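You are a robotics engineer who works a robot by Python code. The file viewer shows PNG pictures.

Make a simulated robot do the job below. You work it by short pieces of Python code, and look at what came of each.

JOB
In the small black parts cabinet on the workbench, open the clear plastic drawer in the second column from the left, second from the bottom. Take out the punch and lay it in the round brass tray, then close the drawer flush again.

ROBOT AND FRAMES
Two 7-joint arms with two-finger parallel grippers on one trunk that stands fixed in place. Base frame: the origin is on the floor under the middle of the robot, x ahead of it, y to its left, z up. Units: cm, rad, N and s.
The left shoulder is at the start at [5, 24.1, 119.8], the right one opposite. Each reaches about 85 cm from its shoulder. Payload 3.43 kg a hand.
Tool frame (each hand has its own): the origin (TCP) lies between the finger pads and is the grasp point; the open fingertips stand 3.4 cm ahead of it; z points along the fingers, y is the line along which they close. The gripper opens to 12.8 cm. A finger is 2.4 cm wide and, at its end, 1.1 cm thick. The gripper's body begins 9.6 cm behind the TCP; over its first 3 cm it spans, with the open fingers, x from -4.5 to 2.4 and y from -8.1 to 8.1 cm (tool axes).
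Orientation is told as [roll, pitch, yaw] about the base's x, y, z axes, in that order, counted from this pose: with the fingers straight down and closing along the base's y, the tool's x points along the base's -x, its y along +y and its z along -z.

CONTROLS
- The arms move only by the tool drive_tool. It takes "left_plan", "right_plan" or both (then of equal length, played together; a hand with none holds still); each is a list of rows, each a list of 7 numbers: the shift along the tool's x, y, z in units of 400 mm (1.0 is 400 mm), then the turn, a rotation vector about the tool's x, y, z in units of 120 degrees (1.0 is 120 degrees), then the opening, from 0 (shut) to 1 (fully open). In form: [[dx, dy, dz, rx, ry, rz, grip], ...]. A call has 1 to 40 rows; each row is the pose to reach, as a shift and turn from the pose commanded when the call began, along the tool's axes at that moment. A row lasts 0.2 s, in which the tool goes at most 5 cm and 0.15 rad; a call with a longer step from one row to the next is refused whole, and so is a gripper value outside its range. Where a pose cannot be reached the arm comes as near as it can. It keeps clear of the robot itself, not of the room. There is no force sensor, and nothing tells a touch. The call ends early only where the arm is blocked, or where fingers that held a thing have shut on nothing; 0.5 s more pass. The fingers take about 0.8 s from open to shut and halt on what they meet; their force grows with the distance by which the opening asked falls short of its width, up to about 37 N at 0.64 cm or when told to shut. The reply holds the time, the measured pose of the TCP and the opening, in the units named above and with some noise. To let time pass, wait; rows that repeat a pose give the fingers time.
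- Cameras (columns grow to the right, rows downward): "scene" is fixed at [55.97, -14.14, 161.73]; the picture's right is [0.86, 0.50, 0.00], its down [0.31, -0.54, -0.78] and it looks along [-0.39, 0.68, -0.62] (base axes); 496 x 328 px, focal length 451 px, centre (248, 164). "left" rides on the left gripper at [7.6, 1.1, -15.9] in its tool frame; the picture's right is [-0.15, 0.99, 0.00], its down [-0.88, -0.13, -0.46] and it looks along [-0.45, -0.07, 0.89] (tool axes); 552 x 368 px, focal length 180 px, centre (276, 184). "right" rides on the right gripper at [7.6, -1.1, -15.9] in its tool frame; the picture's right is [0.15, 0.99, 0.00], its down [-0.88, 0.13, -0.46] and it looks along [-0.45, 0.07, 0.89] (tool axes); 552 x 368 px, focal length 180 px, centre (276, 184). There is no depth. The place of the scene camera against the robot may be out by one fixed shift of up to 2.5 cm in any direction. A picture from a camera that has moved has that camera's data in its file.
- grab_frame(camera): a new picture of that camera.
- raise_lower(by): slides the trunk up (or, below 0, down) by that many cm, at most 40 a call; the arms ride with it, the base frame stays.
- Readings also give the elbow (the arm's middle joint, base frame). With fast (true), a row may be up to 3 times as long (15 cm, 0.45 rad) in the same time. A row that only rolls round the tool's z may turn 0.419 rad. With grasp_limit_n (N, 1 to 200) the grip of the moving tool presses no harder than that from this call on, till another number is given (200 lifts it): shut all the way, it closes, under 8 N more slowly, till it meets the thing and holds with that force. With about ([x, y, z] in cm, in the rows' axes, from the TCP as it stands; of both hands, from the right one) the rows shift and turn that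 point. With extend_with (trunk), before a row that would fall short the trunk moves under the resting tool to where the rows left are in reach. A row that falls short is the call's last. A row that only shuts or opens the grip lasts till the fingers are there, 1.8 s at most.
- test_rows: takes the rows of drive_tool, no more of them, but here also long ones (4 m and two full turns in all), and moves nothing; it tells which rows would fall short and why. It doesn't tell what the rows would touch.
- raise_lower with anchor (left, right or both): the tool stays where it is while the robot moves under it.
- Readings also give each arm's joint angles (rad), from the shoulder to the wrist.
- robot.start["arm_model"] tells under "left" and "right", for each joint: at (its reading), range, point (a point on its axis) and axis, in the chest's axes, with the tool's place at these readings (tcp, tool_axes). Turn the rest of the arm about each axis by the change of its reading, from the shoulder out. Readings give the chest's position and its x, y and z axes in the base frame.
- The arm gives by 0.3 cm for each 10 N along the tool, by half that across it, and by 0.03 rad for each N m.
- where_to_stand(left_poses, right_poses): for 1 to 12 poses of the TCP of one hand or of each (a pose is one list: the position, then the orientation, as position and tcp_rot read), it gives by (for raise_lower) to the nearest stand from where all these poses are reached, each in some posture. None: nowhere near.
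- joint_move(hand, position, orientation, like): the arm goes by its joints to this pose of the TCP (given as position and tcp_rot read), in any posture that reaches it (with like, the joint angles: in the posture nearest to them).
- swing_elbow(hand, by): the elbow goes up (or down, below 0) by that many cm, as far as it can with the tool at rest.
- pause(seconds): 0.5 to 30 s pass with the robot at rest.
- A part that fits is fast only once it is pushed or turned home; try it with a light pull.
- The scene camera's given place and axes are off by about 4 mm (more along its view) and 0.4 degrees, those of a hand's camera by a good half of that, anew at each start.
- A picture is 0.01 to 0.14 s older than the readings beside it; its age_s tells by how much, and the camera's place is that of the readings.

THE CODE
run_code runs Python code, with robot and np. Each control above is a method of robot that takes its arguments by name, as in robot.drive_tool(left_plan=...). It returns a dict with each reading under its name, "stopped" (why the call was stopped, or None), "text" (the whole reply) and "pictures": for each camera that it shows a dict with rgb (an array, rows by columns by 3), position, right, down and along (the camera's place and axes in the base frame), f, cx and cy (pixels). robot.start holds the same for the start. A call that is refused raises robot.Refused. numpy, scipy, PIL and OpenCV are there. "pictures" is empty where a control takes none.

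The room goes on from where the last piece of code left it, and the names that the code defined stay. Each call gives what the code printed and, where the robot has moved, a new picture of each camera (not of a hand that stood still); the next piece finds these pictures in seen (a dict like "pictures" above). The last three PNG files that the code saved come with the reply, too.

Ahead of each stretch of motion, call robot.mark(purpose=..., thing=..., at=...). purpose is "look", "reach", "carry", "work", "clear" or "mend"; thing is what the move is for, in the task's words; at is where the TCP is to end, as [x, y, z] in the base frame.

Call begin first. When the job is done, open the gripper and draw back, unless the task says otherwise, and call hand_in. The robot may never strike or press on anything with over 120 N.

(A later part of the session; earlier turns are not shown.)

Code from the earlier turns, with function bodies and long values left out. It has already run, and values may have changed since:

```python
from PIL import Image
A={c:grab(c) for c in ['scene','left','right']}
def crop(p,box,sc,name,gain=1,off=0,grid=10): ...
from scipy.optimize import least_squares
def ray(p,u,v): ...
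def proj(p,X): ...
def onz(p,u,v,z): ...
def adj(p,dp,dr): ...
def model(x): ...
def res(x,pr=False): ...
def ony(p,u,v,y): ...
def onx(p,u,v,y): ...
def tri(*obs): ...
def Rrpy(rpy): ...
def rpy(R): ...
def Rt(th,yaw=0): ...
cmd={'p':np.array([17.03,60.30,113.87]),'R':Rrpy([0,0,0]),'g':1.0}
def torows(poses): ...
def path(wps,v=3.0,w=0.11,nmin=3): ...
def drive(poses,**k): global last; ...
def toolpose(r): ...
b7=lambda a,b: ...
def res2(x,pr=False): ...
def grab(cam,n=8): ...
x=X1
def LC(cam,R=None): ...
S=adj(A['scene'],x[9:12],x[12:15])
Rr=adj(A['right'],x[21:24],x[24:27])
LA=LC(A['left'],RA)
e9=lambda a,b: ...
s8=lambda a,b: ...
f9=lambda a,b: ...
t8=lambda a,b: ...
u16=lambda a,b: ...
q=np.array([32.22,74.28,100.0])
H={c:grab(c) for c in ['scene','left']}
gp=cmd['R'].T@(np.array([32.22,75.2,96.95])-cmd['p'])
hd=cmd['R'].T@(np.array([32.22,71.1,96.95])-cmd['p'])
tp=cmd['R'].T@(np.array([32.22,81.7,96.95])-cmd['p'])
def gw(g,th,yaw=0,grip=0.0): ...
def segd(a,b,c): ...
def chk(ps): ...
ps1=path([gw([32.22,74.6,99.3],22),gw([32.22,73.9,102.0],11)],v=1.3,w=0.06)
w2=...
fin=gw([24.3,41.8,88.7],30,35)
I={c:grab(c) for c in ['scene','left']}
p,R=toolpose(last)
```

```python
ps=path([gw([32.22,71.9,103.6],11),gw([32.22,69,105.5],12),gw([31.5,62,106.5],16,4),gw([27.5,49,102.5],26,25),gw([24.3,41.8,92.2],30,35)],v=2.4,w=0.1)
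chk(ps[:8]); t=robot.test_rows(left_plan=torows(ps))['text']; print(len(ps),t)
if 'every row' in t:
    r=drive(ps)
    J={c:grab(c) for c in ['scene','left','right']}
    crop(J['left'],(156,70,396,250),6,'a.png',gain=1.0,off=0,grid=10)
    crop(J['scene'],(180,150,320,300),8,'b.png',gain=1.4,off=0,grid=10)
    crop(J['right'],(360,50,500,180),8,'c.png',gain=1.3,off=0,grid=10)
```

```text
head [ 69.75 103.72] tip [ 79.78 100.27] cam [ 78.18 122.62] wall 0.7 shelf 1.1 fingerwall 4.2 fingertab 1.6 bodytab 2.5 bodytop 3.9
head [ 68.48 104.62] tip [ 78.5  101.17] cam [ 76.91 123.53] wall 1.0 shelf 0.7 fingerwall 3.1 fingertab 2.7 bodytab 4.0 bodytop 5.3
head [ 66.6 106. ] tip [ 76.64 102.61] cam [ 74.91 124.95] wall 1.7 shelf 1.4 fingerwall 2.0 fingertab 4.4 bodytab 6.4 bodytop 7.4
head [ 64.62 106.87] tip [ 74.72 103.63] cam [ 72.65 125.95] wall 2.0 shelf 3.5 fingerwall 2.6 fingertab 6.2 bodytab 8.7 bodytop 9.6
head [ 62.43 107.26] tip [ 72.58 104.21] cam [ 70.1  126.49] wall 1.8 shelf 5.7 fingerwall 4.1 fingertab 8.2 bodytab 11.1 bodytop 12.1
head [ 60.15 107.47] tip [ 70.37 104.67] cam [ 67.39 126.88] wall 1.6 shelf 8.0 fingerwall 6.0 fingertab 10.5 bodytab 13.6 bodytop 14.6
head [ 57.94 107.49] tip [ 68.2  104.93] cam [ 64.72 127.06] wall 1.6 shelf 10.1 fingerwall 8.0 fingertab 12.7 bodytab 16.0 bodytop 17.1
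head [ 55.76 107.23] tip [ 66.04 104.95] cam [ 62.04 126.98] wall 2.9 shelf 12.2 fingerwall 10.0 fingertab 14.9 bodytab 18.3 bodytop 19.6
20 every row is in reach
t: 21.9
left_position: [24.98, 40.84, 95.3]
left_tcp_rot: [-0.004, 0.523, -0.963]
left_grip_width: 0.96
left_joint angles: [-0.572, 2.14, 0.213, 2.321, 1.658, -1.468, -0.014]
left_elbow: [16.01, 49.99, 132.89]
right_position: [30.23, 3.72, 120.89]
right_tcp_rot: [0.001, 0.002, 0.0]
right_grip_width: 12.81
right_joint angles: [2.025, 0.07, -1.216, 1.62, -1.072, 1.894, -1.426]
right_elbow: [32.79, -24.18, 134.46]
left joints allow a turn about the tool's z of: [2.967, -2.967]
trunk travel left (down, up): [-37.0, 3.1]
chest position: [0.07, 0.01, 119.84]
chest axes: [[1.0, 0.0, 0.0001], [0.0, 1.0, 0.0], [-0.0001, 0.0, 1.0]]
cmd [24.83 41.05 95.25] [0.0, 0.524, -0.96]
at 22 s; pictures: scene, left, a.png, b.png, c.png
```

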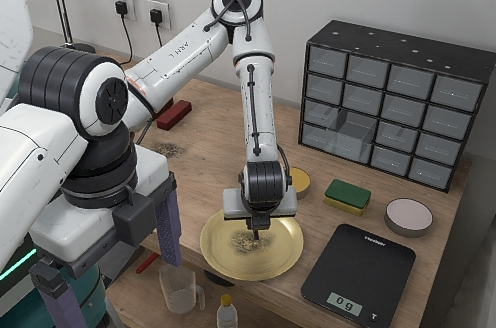

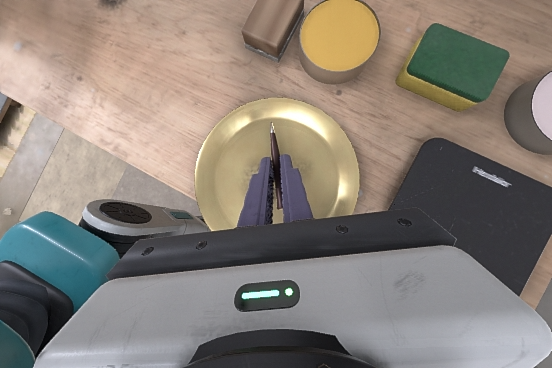

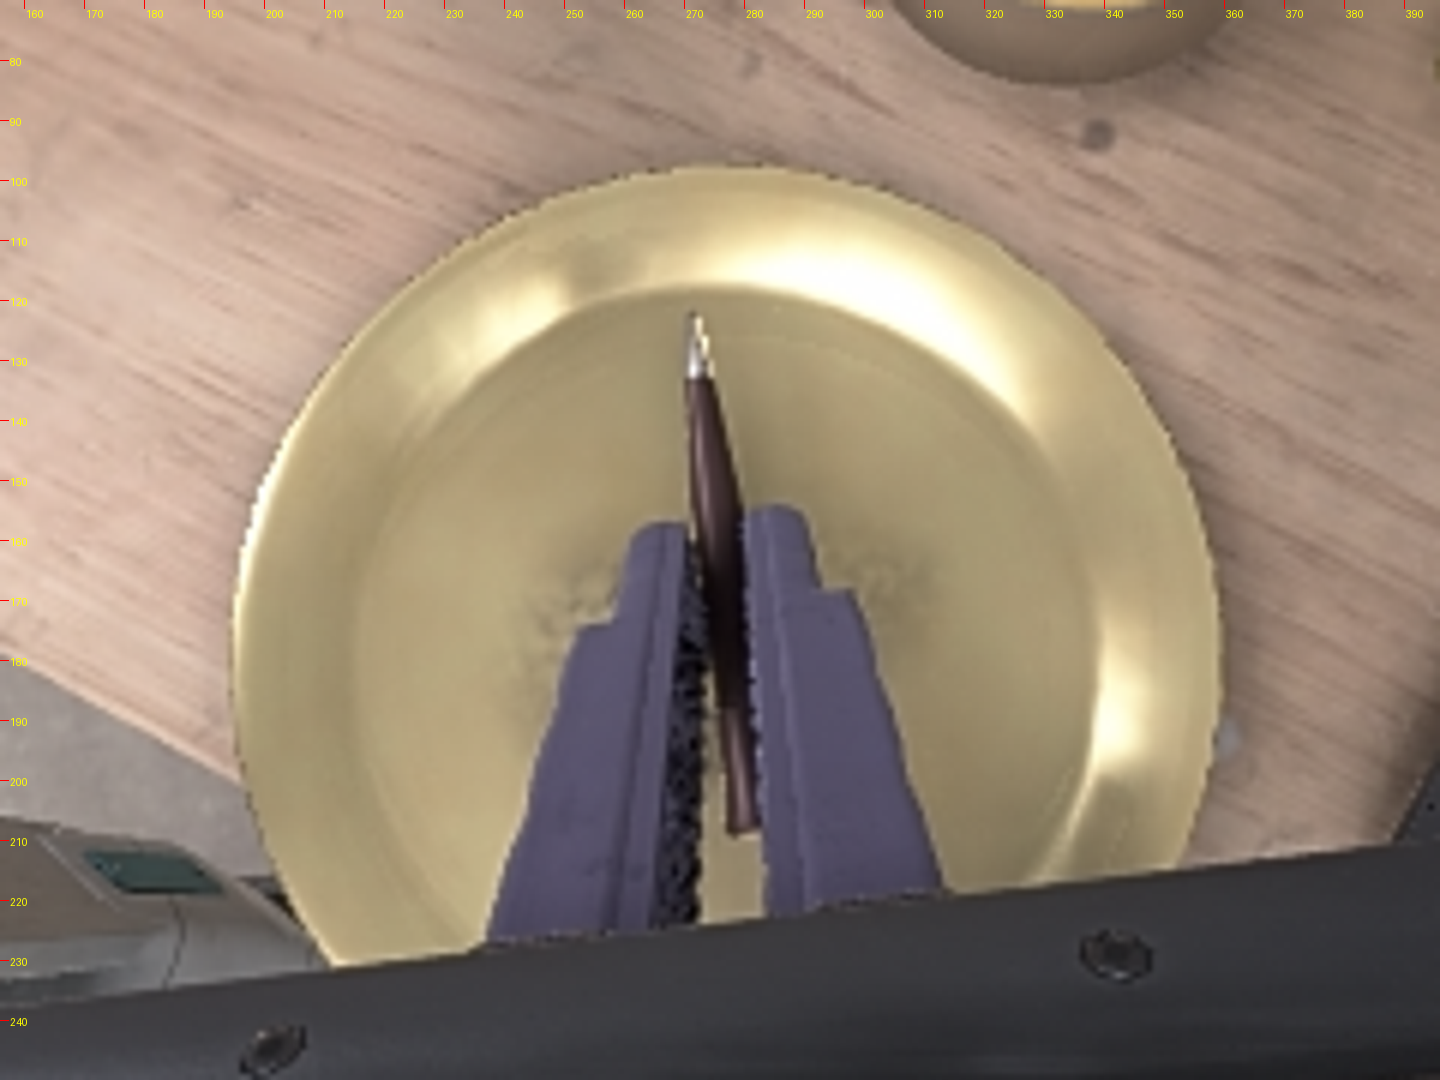

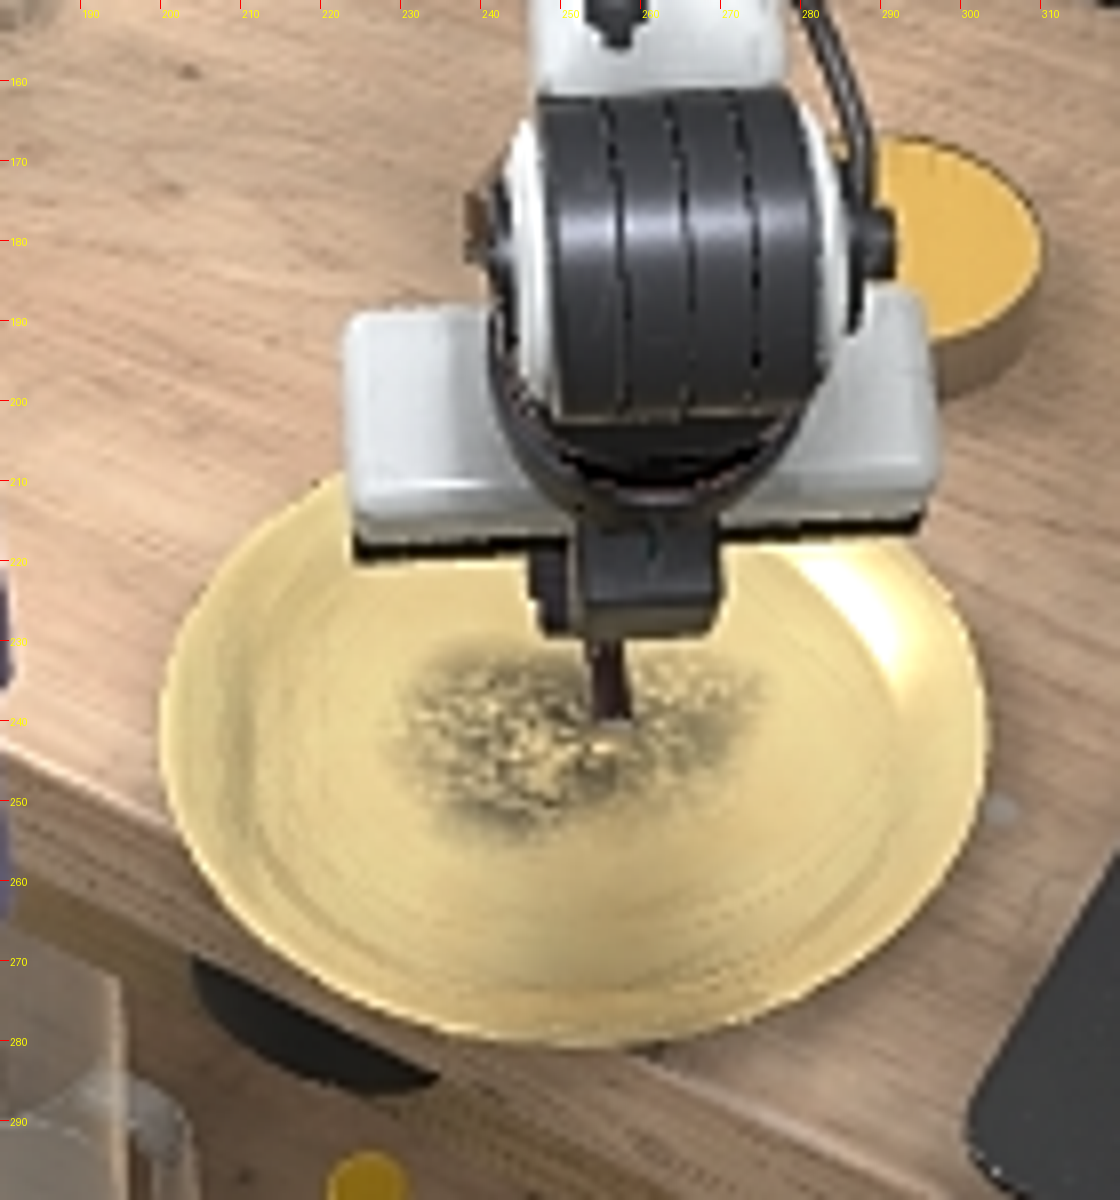

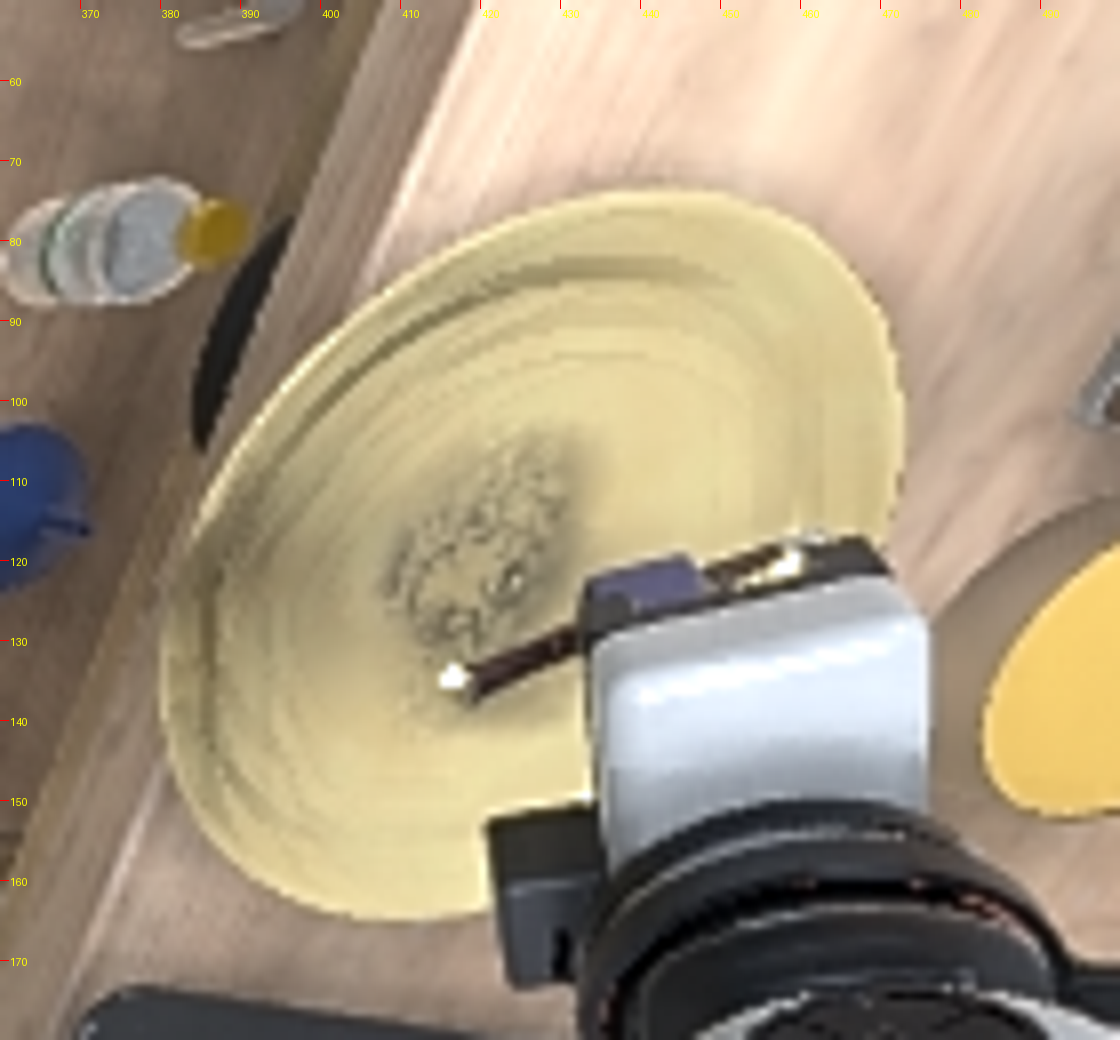

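```python
LJ=LC(J['left']); RJ=adj(J['right'],x[21:24],x[24:27])
j6=lambda a,b:(156+a/6,70+b/6); k8=lambda a,b:(180+a/8,150+b/8); r8=lambda a,b:(360+a/8,50+b/8)
print('dark spot',tri((LJ,*j6(1098,135)),(Rr,467.5,140.5),(LA,263.3,169.3)))
print('dark spot L only',tri((LJ,*j6(1098,135)),(LA,263.3,169.3)))
print('grey spot',tri((LJ,*j6(1227,738)),(S,*k8(1001,810))))
print('head',tri((LJ,*j6(745,830)),(S,*k8(612,737)),(RJ,*r8(460,686))), cmd['p']+cmd['R']@hd)
def circ(obs,x0):
    def rs(c): return [np.linalg.norm(onz(p,u,v,c[2])[:2]-c[:2])-c[3] for p,u,v in obs]
    f=least_squares(rs,x0); return f.x,np.round(f.fun,2)
print('rim',circ([(LJ,*j6(*q)) for q in [(730,165),(231,660),(1222,640),(335,965),(1178,868)]]+[(S,*k8(*q)) for q in [(159,725),(989,725),(580,1048)]]+[(RJ,*r8(*q)) for q in [(660,189),(904,430),(400,920),(160,660)]]+[(LA,u/3,v/3) for u,v in [(468,470),(745,515),(585,372),(645,623)]],[24,41,89,11]))
print('floor',circ([(LJ,*j6(*q)) for q in [(715,290),(358,660),(1095,640),(455,935)]]+[(S,*k8(*q)) for q in [(252,745),(893,745),(580,995)]]+[(RJ,*r8(*q)) for q in [(610,278),(218,660),(790,460)]]+[(LA,u/3,v/3) for u,v in [(503,480),(714,505),(598,403)]],[24,41,88,8]))
t=robot.test_rows(left_plan=torows([gw([24.7,41.0,88.6],30,35)]))['text']; print(t)
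```

```text
dark spot (array([26.37, 55.71, 87.74]), [array([-0.9,  1.7]), array([0.9, 0.2]), array([ 0.3, -0.1])])
dark spot L only (array([26.31, 55.72, 88.11]), [array([-0.6,  0.1]), array([0.2, 0.2])])
grey spot (array([35.08, 44.59, 87.79]), [array([-1.5,  0.4]), array([ 0.8, -0.4])])
head (array([26.66, 38.22, 91.94]), [array([0.6, 0.2]), array([-0.2, -0. ]), array([ 0.1, -0.2])]) [26.65 38.44 92.2 ]
rim (array([24.04, 41.  , 89.  , 11.07]), array([ 0.09,  0.04,  0.05, -0.03,  0.06, -0.06, -0.11, -0.05, -0.03, -0.18, -0.09, -0.  ,  0.11,  0.11,  0.03,  0.06]))
floor (array([24.03, 40.87, 88.12,  8.66]), array([ 0.09, -0.27,  0.09,  0.07, -0.13, -0.11,  0.  ,  0.18, -0.03, -0.06,  0.15, -0.03,  0.05]))
every row is in reach
at 22 s; pictures: scene
```

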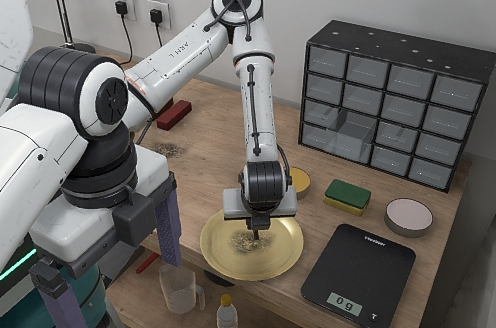

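```python
fin=gw([24.5,41.0,88.9],30,35)
robot.mark(purpose="carry",thing="punch, to the round brass tray",at=[float(v) for v in fin[0]])
r=drive(path([fin],v=1.2))
K={c:grab(c) for c in ['scene','left','right']}
crop(K['left'],(216,110,336,220),9,'a.png',gain=1.0,off=0,grid=5)
crop(K['right'],(380,80,470,170),11,'c.png',gain=1.3,off=0,grid=10)
```

```text
t: 23.2
left_position: [25.0, 40.34, 92.0]
left_tcp_rot: [-0.005, 0.525, -0.963]
left_grip_width: 0.96
left_joint angles: [-0.733, 2.183, 0.253, 2.299, 1.6, -1.382, 0.058]
left_elbow: [18.71, 49.09, 132.11]
right_position: [30.22, 3.71, 120.9]
right_tcp_rot: [0.001, 0.002, 0.0]
right_grip_width: 12.81
right_joint angles: [2.025, 0.07, -1.216, 1.62, -1.072, 1.894, -1.426]
right_elbow: [32.79, -24.18, 134.46]
left joints allow a turn about the tool's z of: [2.967, -2.967]
trunk travel left (down, up): [-37.0, 3.1]
chest position: [0.06, -0.0, 119.85]
chest axes: [[1.0, 0.0, 0.0002], [0.0, 1.0, 0.0002], [-0.0002, -0.0002, 1.0]]
cmd [25.03 40.25 91.95] [0.0, 0.524, -0.96]
at 23 s; pictures: scene, left, a.png, c.png
```

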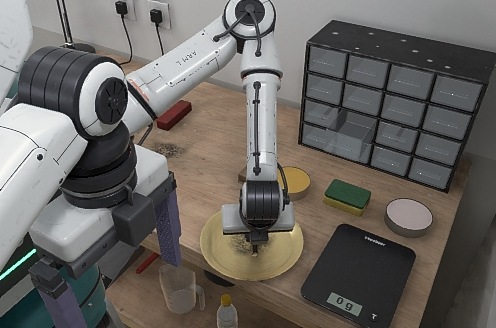

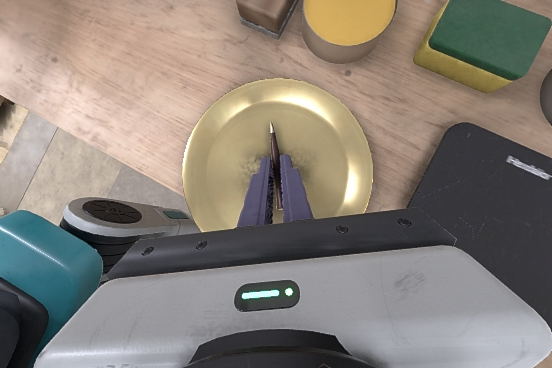

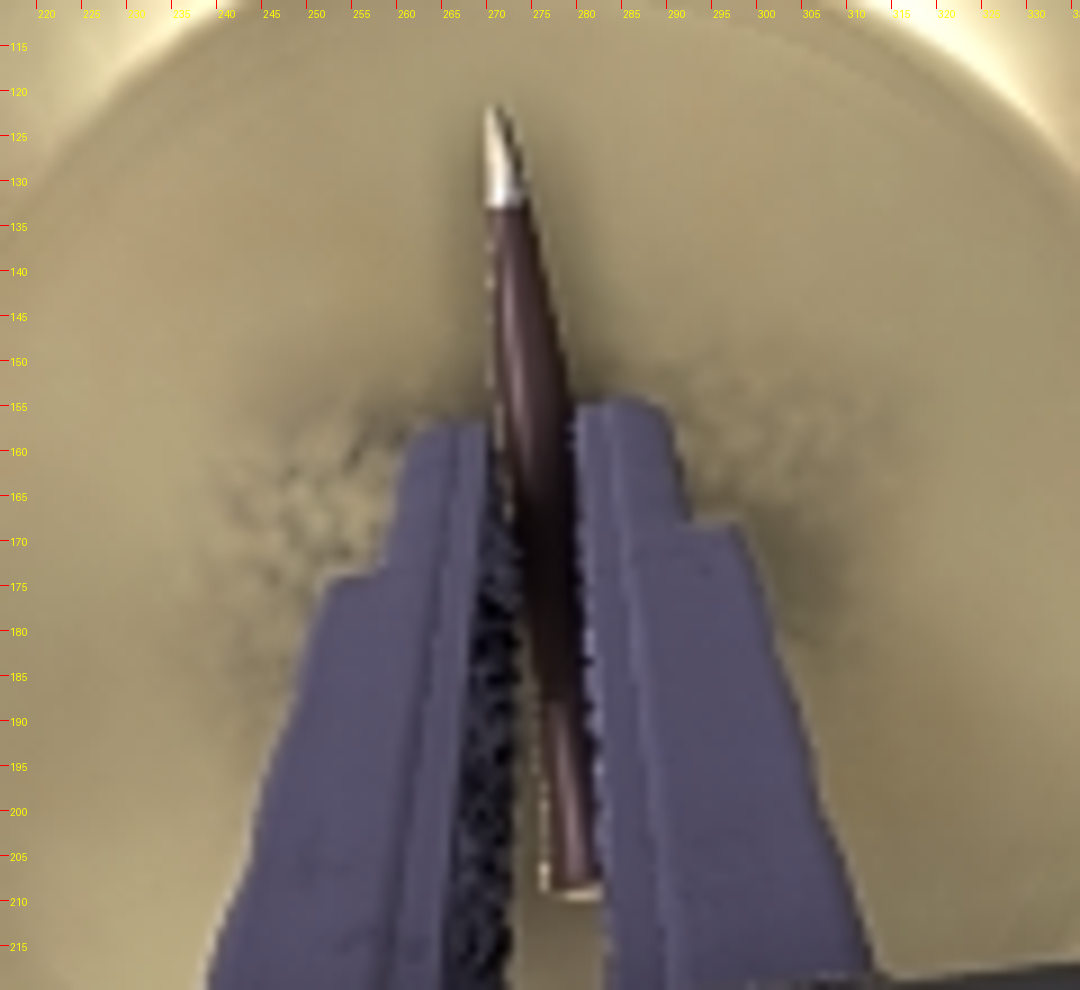

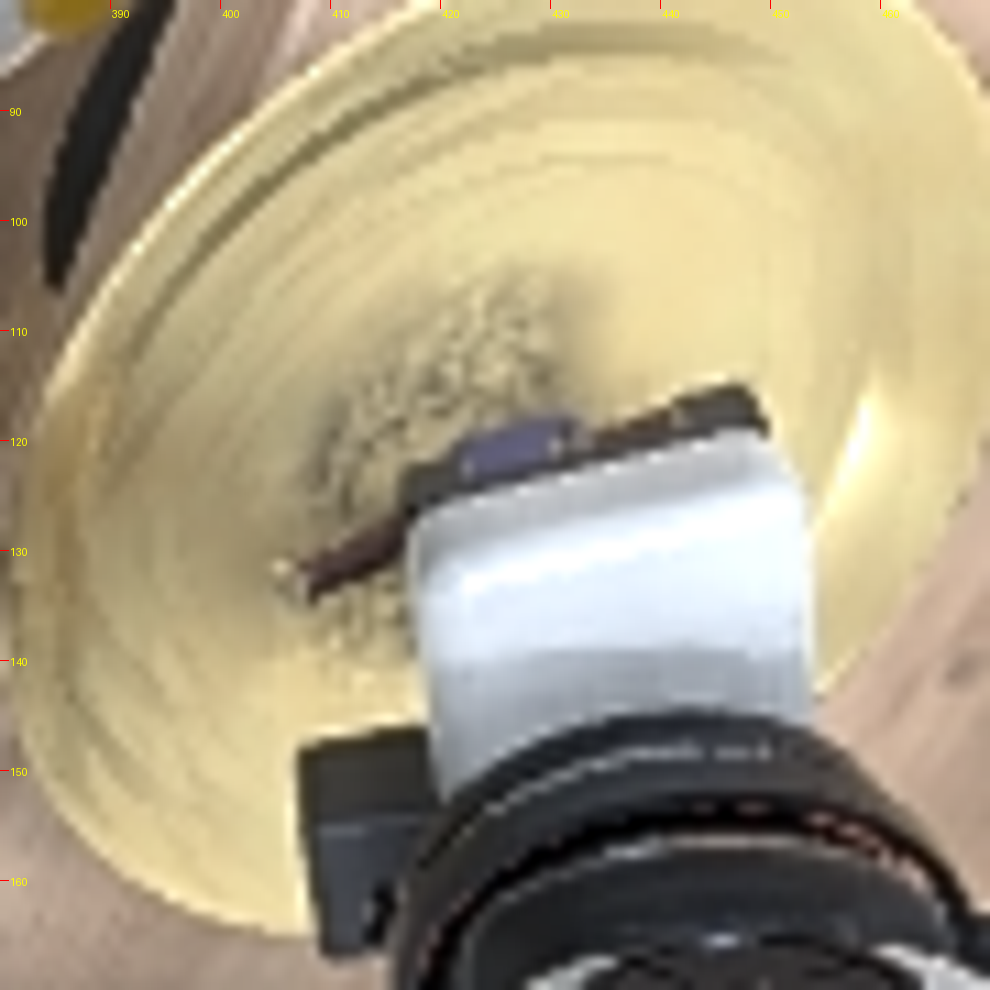

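```python
robot.mark(purpose="clear",thing="punch in the brass tray",at=[25.2,40.6,97.0])
r=drive([(cmd['p'],cmd['R'],0.22)])
robot.mark(purpose="reach",thing="front of the open drawer",at=[32.2,63.6,103.7])
ps=path([([25.1,40.5,96.5],Rt(30,35),0.22),([28,49,102.5],Rt(30,22),0.22),([31.7,59,103.7],Rt(30,3),0.22),([32.2,63.6,103.7],Rt(30),0.22)],v=2.6,w=0.1)
t=robot.test_rows(left_plan=torows(ps))['text']; print(len(ps),t)
if 'every row' in t:
    r=drive(ps)
    M={c:grab(c) for c in ['scene','left']}
    crop(M['left'],(196,60,356,200),8,'a.png',gain=1.2,off=0,grid=5)
    crop(M['scene'],(180,90,400,300),5,'b.png',gain=1.4,off=0,grid=10)
```

```text
t: 23.8
left_position: [25.05, 40.11, 91.9]
left_tcp_rot: [-0.004, 0.525, -0.963]
left_grip_width: 2.87
left_joint angles: [-0.74, 2.189, 0.258, 2.299, 1.6, -1.379, 0.063]
left_elbow: [18.97, 49.21, 132.22]
right_position: [30.24, 3.72, 120.88]
right_tcp_rot: [0.001, 0.002, 0.0]
right_grip_width: 12.81
right_joint angles: [2.025, 0.07, -1.216, 1.62, -1.072, 1.894, -1.426]
right_elbow: [32.79, -24.18, 134.46]
left joints allow a turn about the tool's z of: [2.967, -2.967]
trunk travel left (down, up): [-37.0, 3.1]
chest position: [0.08, 0.01, 119.83]
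chest axes: [[1.0, 0.0, 0.0001], [0.0, 1.0, 0.0001], [-0.0001, -0.0001, 1.0]]
cmd [25.03 40.25 91.95] [0.0, 0.524, -0.96]
14 every row is in reach
t: 27.0
left_position: [32.23, 63.64, 103.67]
left_tcp_rot: [-0.001, 0.525, -1.57]
left_grip_width: 2.88
left_joint angles: [0.283, 2.012, -0.501, 1.887, 1.395, -1.361, -1.342]
left_elbow: [2.95, 52.41, 132.57]
right_position: [30.25, 3.73, 120.89]
right_tcp_rot: [0.001, 0.002, 0.0]
right_grip_width: 12.81
right_joint angles: [2.025, 0.07, -1.216, 1.62, -1.072, 1.894, -1.426]
right_elbow: [32.79, -24.18, 134.46]
left joints allow a turn about the tool's z of: [1.571, -4.363]
trunk travel left (down, up): [-37.0, 3.1]
chest position: [0.09, 0.02, 119.84]
chest axes: [[1.0, 0.0, -0.0001], [0.0, 1.0, -0.0001], [0.0001, 0.0001, 1.0]]
cmd [ 32.2  63.6 103.7] [0.0, 0.524, -1.571]
at 27 s; pictures: scene, left, a.png, b.png
```

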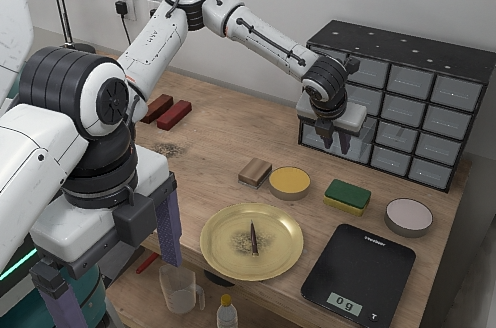

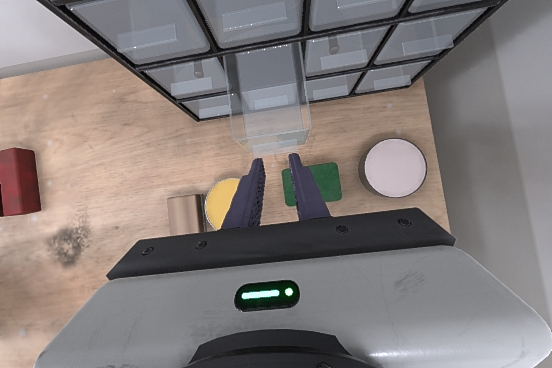

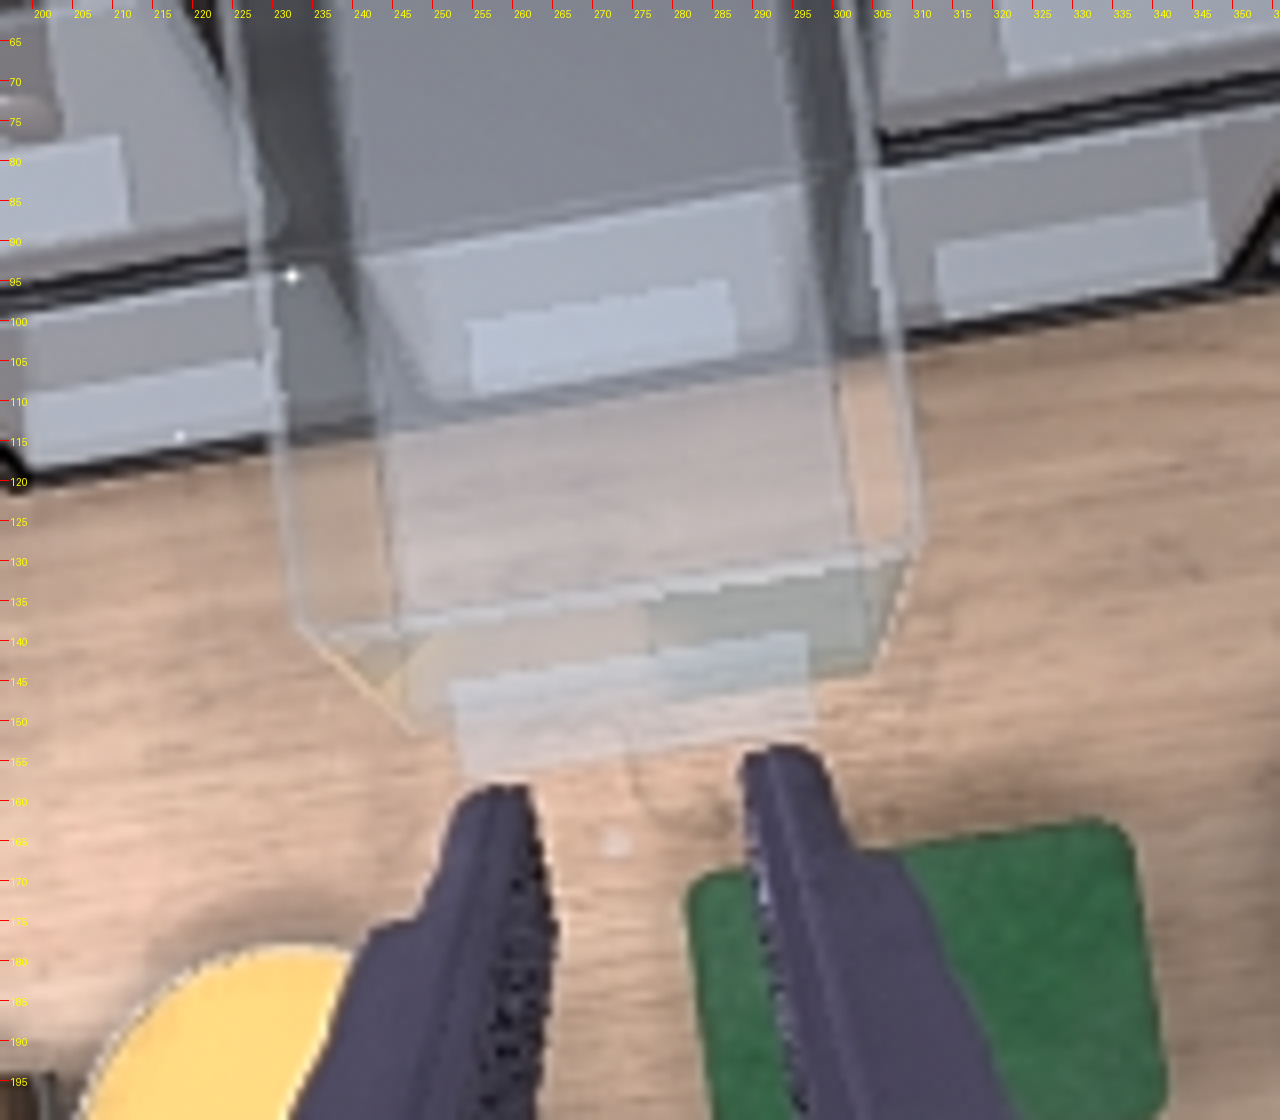

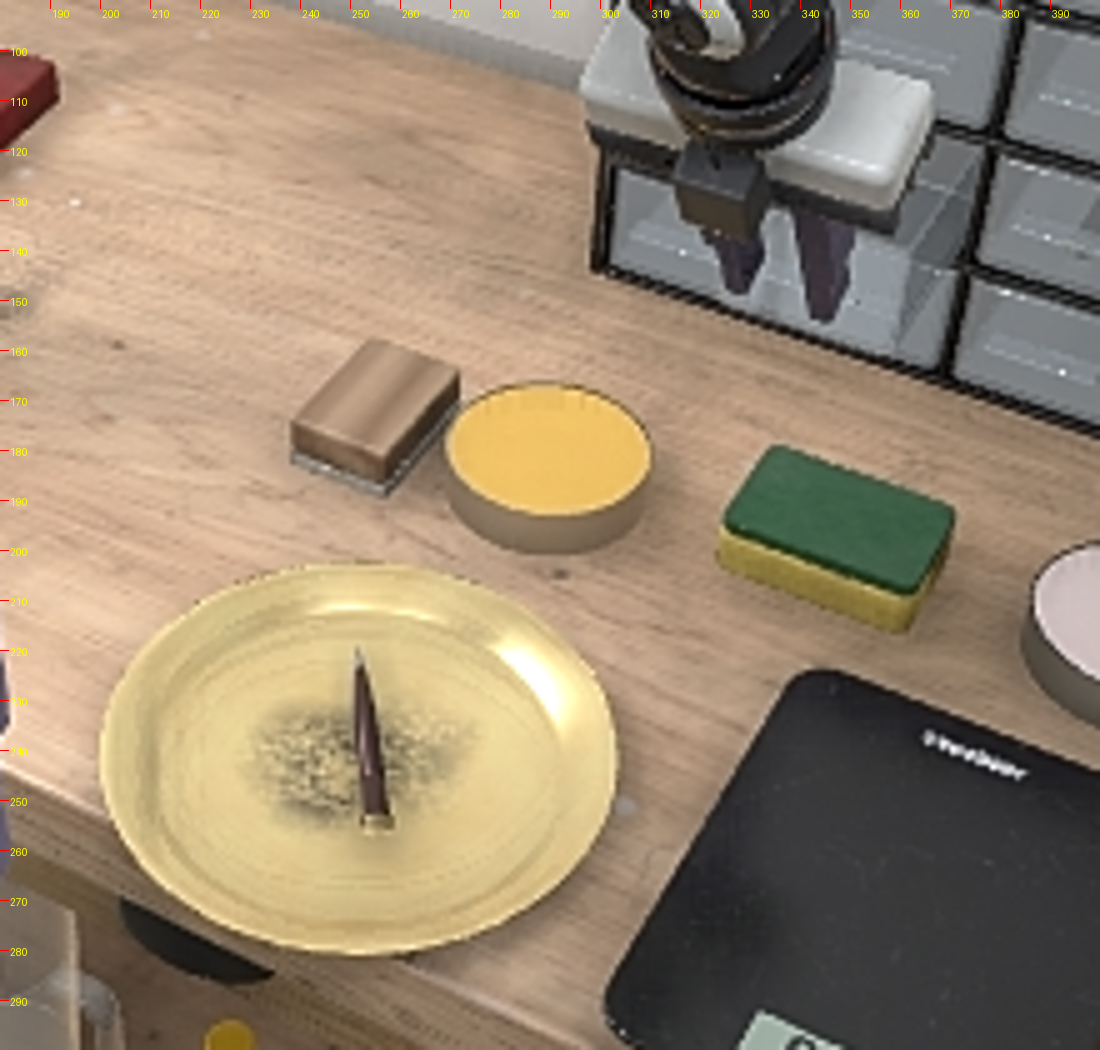

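```python
LM=LC(M['left']); m8=lambda a,b:(196+a/8,60+b/8)
print('tab',[onz(LM,*m8(*q),99.6) for q in [(448,681),(806,630),(462,782),(818,732)]],'neighbour',onz(LM,*m8(118,135),99.6),onz(LM,*m8(132,228),99.6))
robot.mark(purpose="work",thing="clear plastic drawer (push shut)",at=[32.2,75.55,103.7])
ys=[64.5,65.6,66.7,67.9,69.2,70.5,71.8,73.0,74.0,74.75,75.25,75.55]
r=drive([(np.array([32.2,y,103.7]),Rt(30),0.22) for y in ys])
N={c:grab(c) for c in ['scene','left']}
crop(N['left'],(156,110,416,200),6,'a.png',gain=1.4,off=0,grid=10)
crop(N['scene'],(296,80,416,180),10,'b.png',gain=2.0,off=15)
```

```text
tab [array([29.35, 68.63, 99.6 ]), array([34.96, 68.61, 99.6 ]), array([29.37, 67.02, 99.6 ]), array([34.93, 67.01, 99.6 ])] neighbour [25.06 78.3  99.6 ] [25.12 76.72 99.6 ]
t: 29.7
left_position: [32.22, 75.43, 103.77]
left_tcp_rot: [-0.002, 0.522, -1.57]
left_grip_width: 2.87
left_joint angles: [0.26, 1.908, -0.52, 1.456, 1.401, -1.265, -1.717]
left_elbow: [4.27, 53.7, 129.67]
right_position: [30.39, 3.67, 121.02]
right_tcp_rot: [0.003, 0.002, 0.0]
right_grip_width: 12.81
right_joint angles: [2.025, 0.07, -1.216, 1.62, -1.072, 1.894, -1.426]
right_elbow: [32.79, -24.18, 134.46]
left joints allow a turn about the tool's z of: [1.222, -4.712]
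trunk travel left (down, up): [-37.0, 3.1]
chest position: [0.0, -0.21, 119.79]
chest axes: [[1.0, 0.0, 0.0001], [0.0, 1.0, 0.0009], [-0.0001, -0.0009, 1.0]]
cmd [ 32.2   75.55 103.7 ] [0.0, 0.524, -1.571]
at 30 s; pictures: scene, left, a.png, b.png
```

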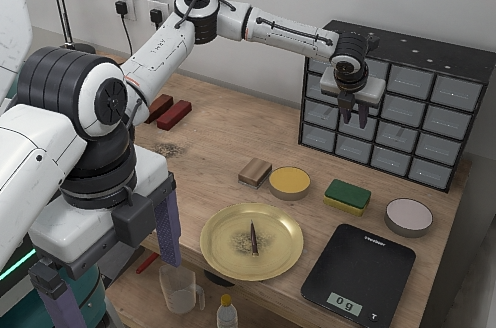

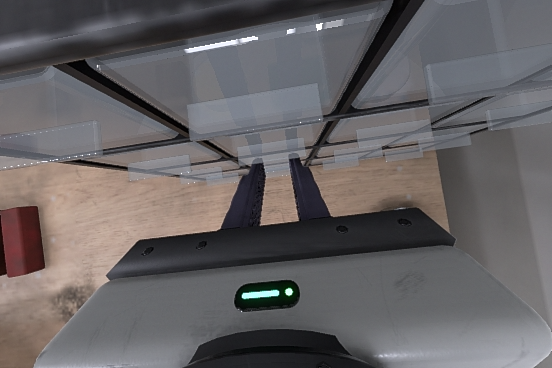

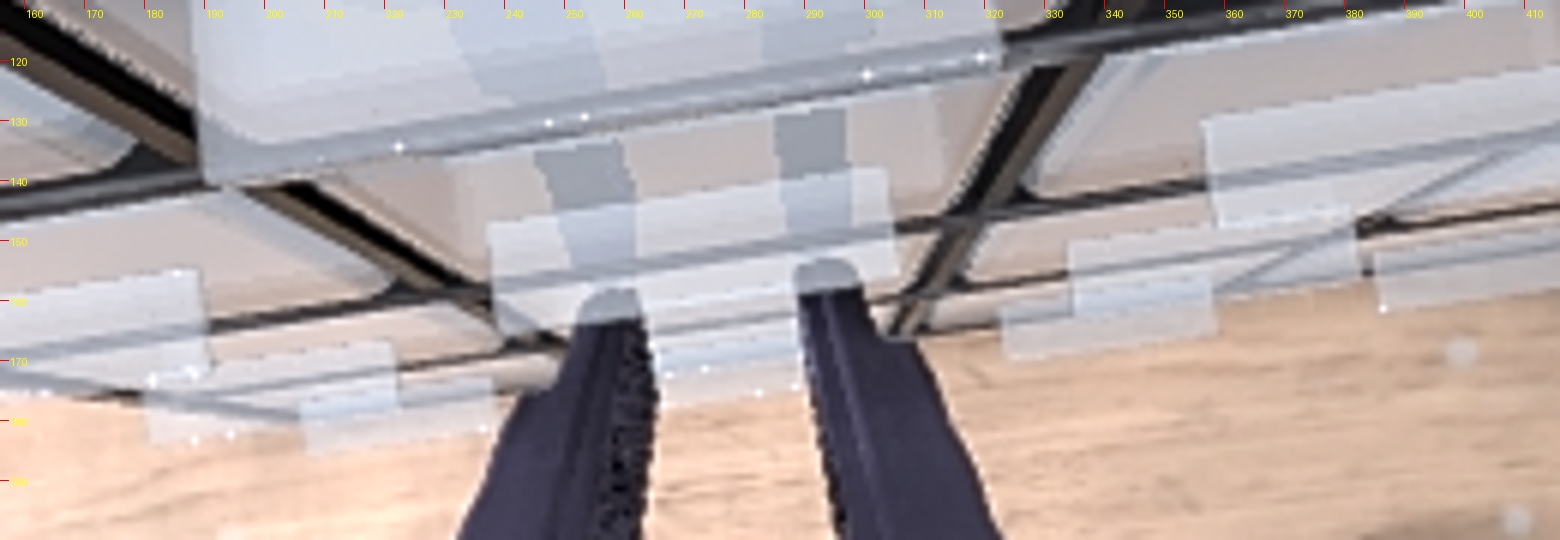

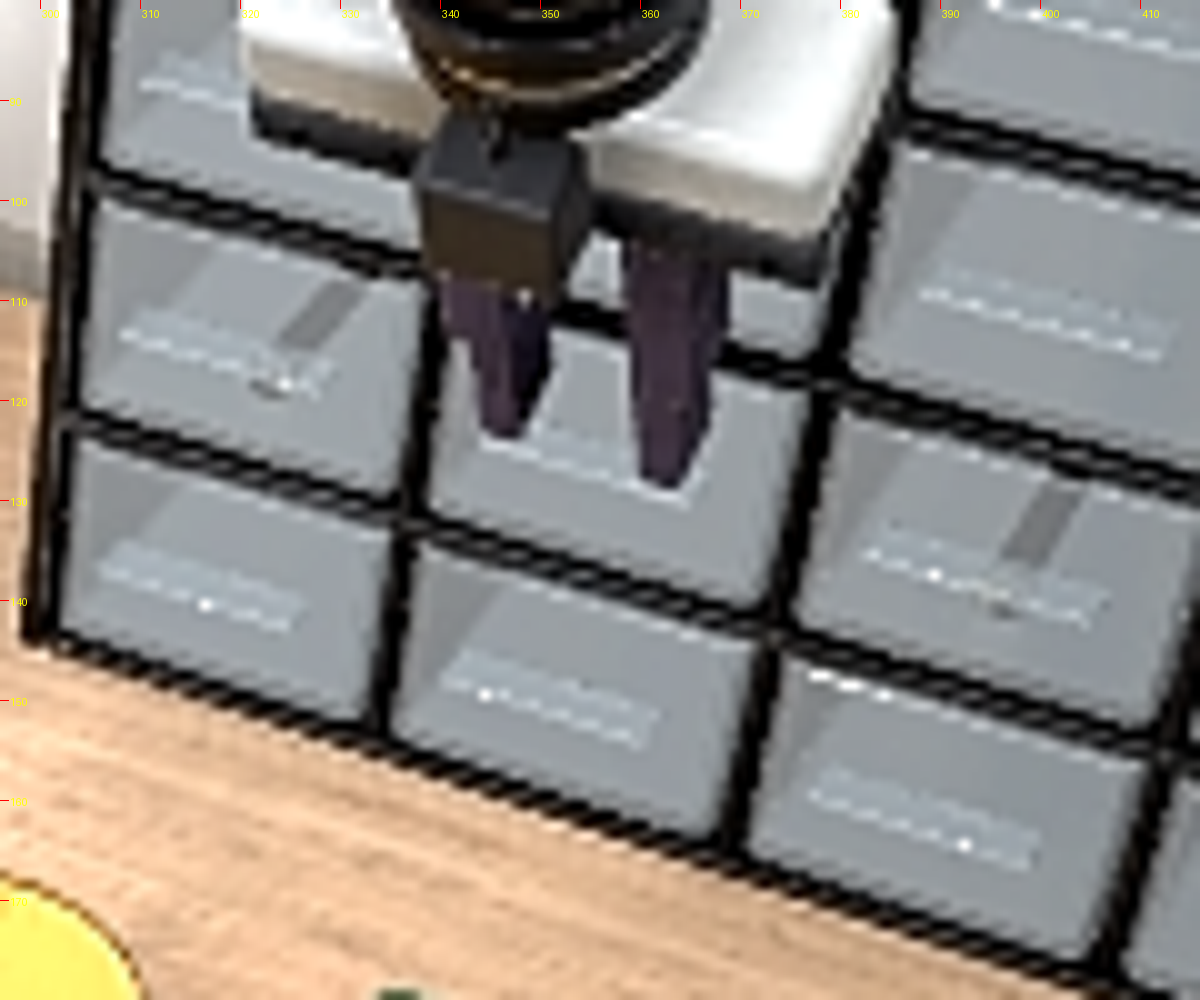

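```python
robot.mark(purpose="clear",thing="closed drawer",at=[28,62,112])
r=drive(path([([32.0,71.5,105.8],Rt(30),0.25),([28,62,112],Rt(30),1.0)],v=2.4),grasp_limit_n=200)
O={c:grab(c) for c in ['scene','left','right']}
LO=LC(O['left'])
import cv2
xs,ys=np.meshgrid(np.arange(17,48,0.025),np.arange(81,73,-0.025))
uv=proj(LO,np.stack([xs,ys,np.full_like(xs,99.6)],-1)).astype(np.float32)-0.5
im=cv2.remap(O['left']['rgb'].astype(np.float32),uv[...,0],uv[...,1],cv2.INTER_CUBIC)
im=np.clip((im-30)*1.7,0,255); im[int((81-76.6)/.025),::8]=[255,0,0]; im[int((81-78.2)/.025),::8]=[255,0,0]
Image.fromarray(im.astype(np.uint8)).save('a.png')
a=crop(A['scene'],(190,10,496,328),3,'b.png',gain=1.3,grid=0); b=crop(O['scene'],(190,10,496,328),3,'b.png',gain=1.3,grid=0)
Image.fromarray(np.hstack([a,b])).save('b.png')
```

```text
t: 32.0
left_position: [28.06, 61.98, 111.96]
left_tcp_rot: [0.0, 0.527, -1.571]
left_grip_width: 12.8
left_joint angles: [0.482, 2.218, -0.527, 1.976, 1.581, -1.44, -1.454]
left_elbow: [-1.84, 49.29, 136.58]
right_position: [30.21, 3.72, 120.89]
right_tcp_rot: [0.001, 0.002, 0.0]
right_grip_width: 12.81
right_joint angles: [2.025, 0.068, -1.216, 1.618, -1.072, 1.895, -1.426]
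right_elbow: [32.79, -24.18, 134.46]
left joints allow a turn about the tool's z of: [1.396, -4.538]
trunk travel left (down, up): [-37.0, 3.1]
chest position: [-0.08, 0.0, 119.78]
chest axes: [[1.0, 0.0, 0.0], [0.0, 1.0, 0.0], [0.0, 0.0, 1.0]]
cmd [ 28.  62. 112.] [0.0, 0.524, -1.571]
at 32 s; pictures: scene, left, a.png, b.png
```

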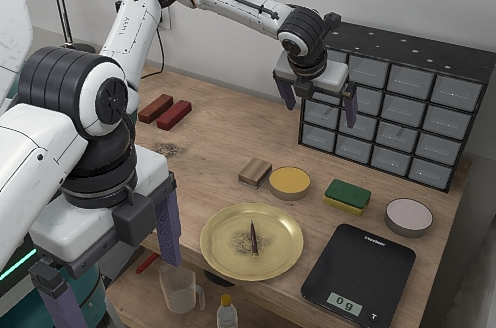

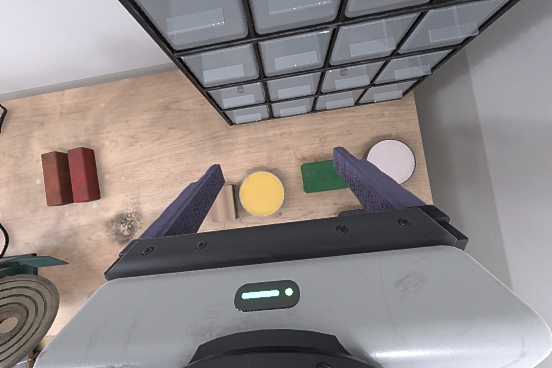

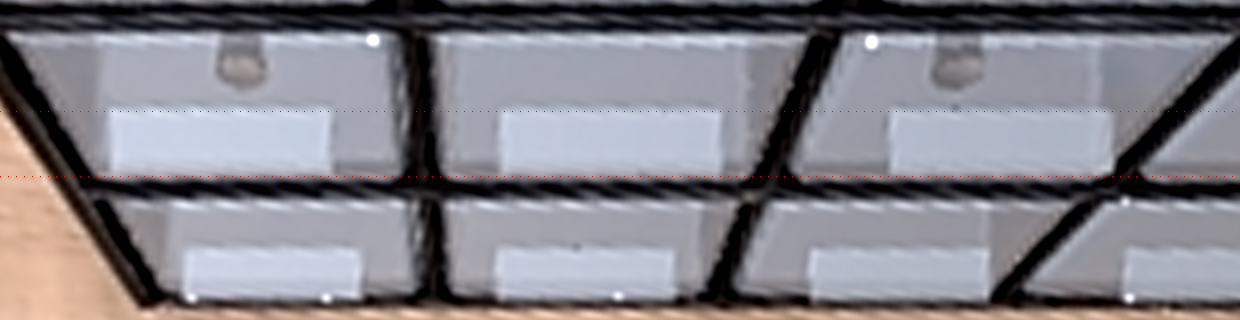

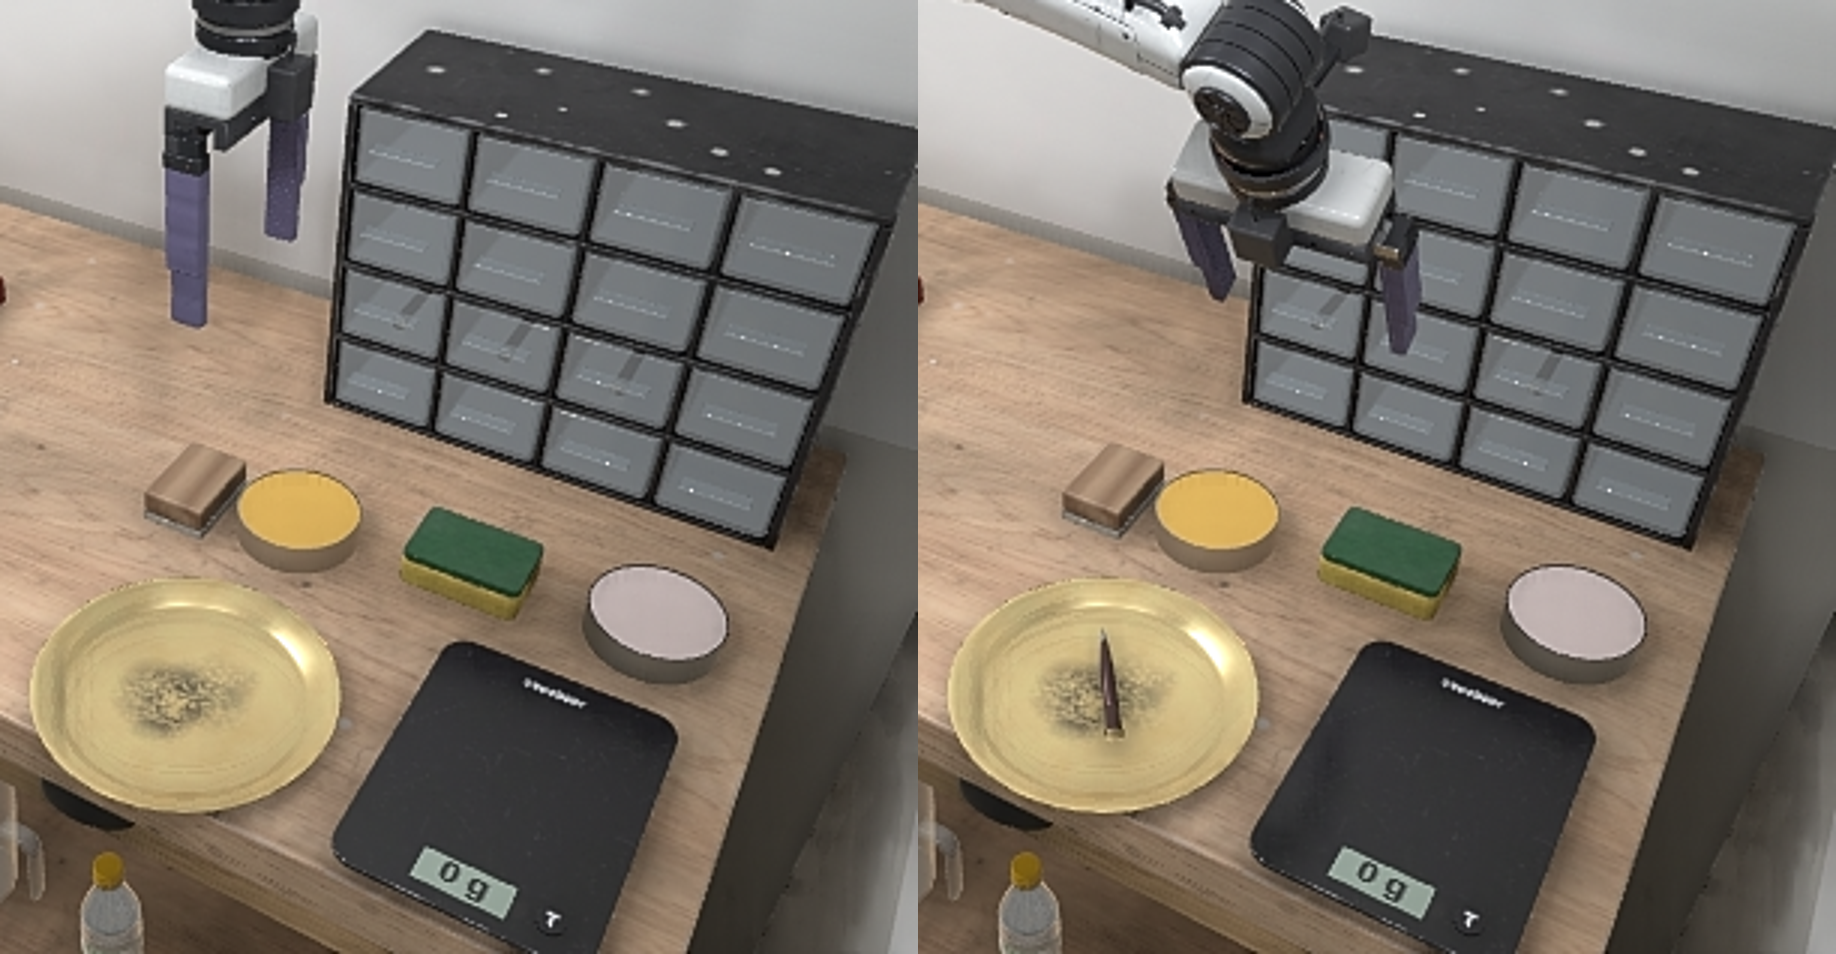

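Request:
hand_in()

```text
Handed in.
```

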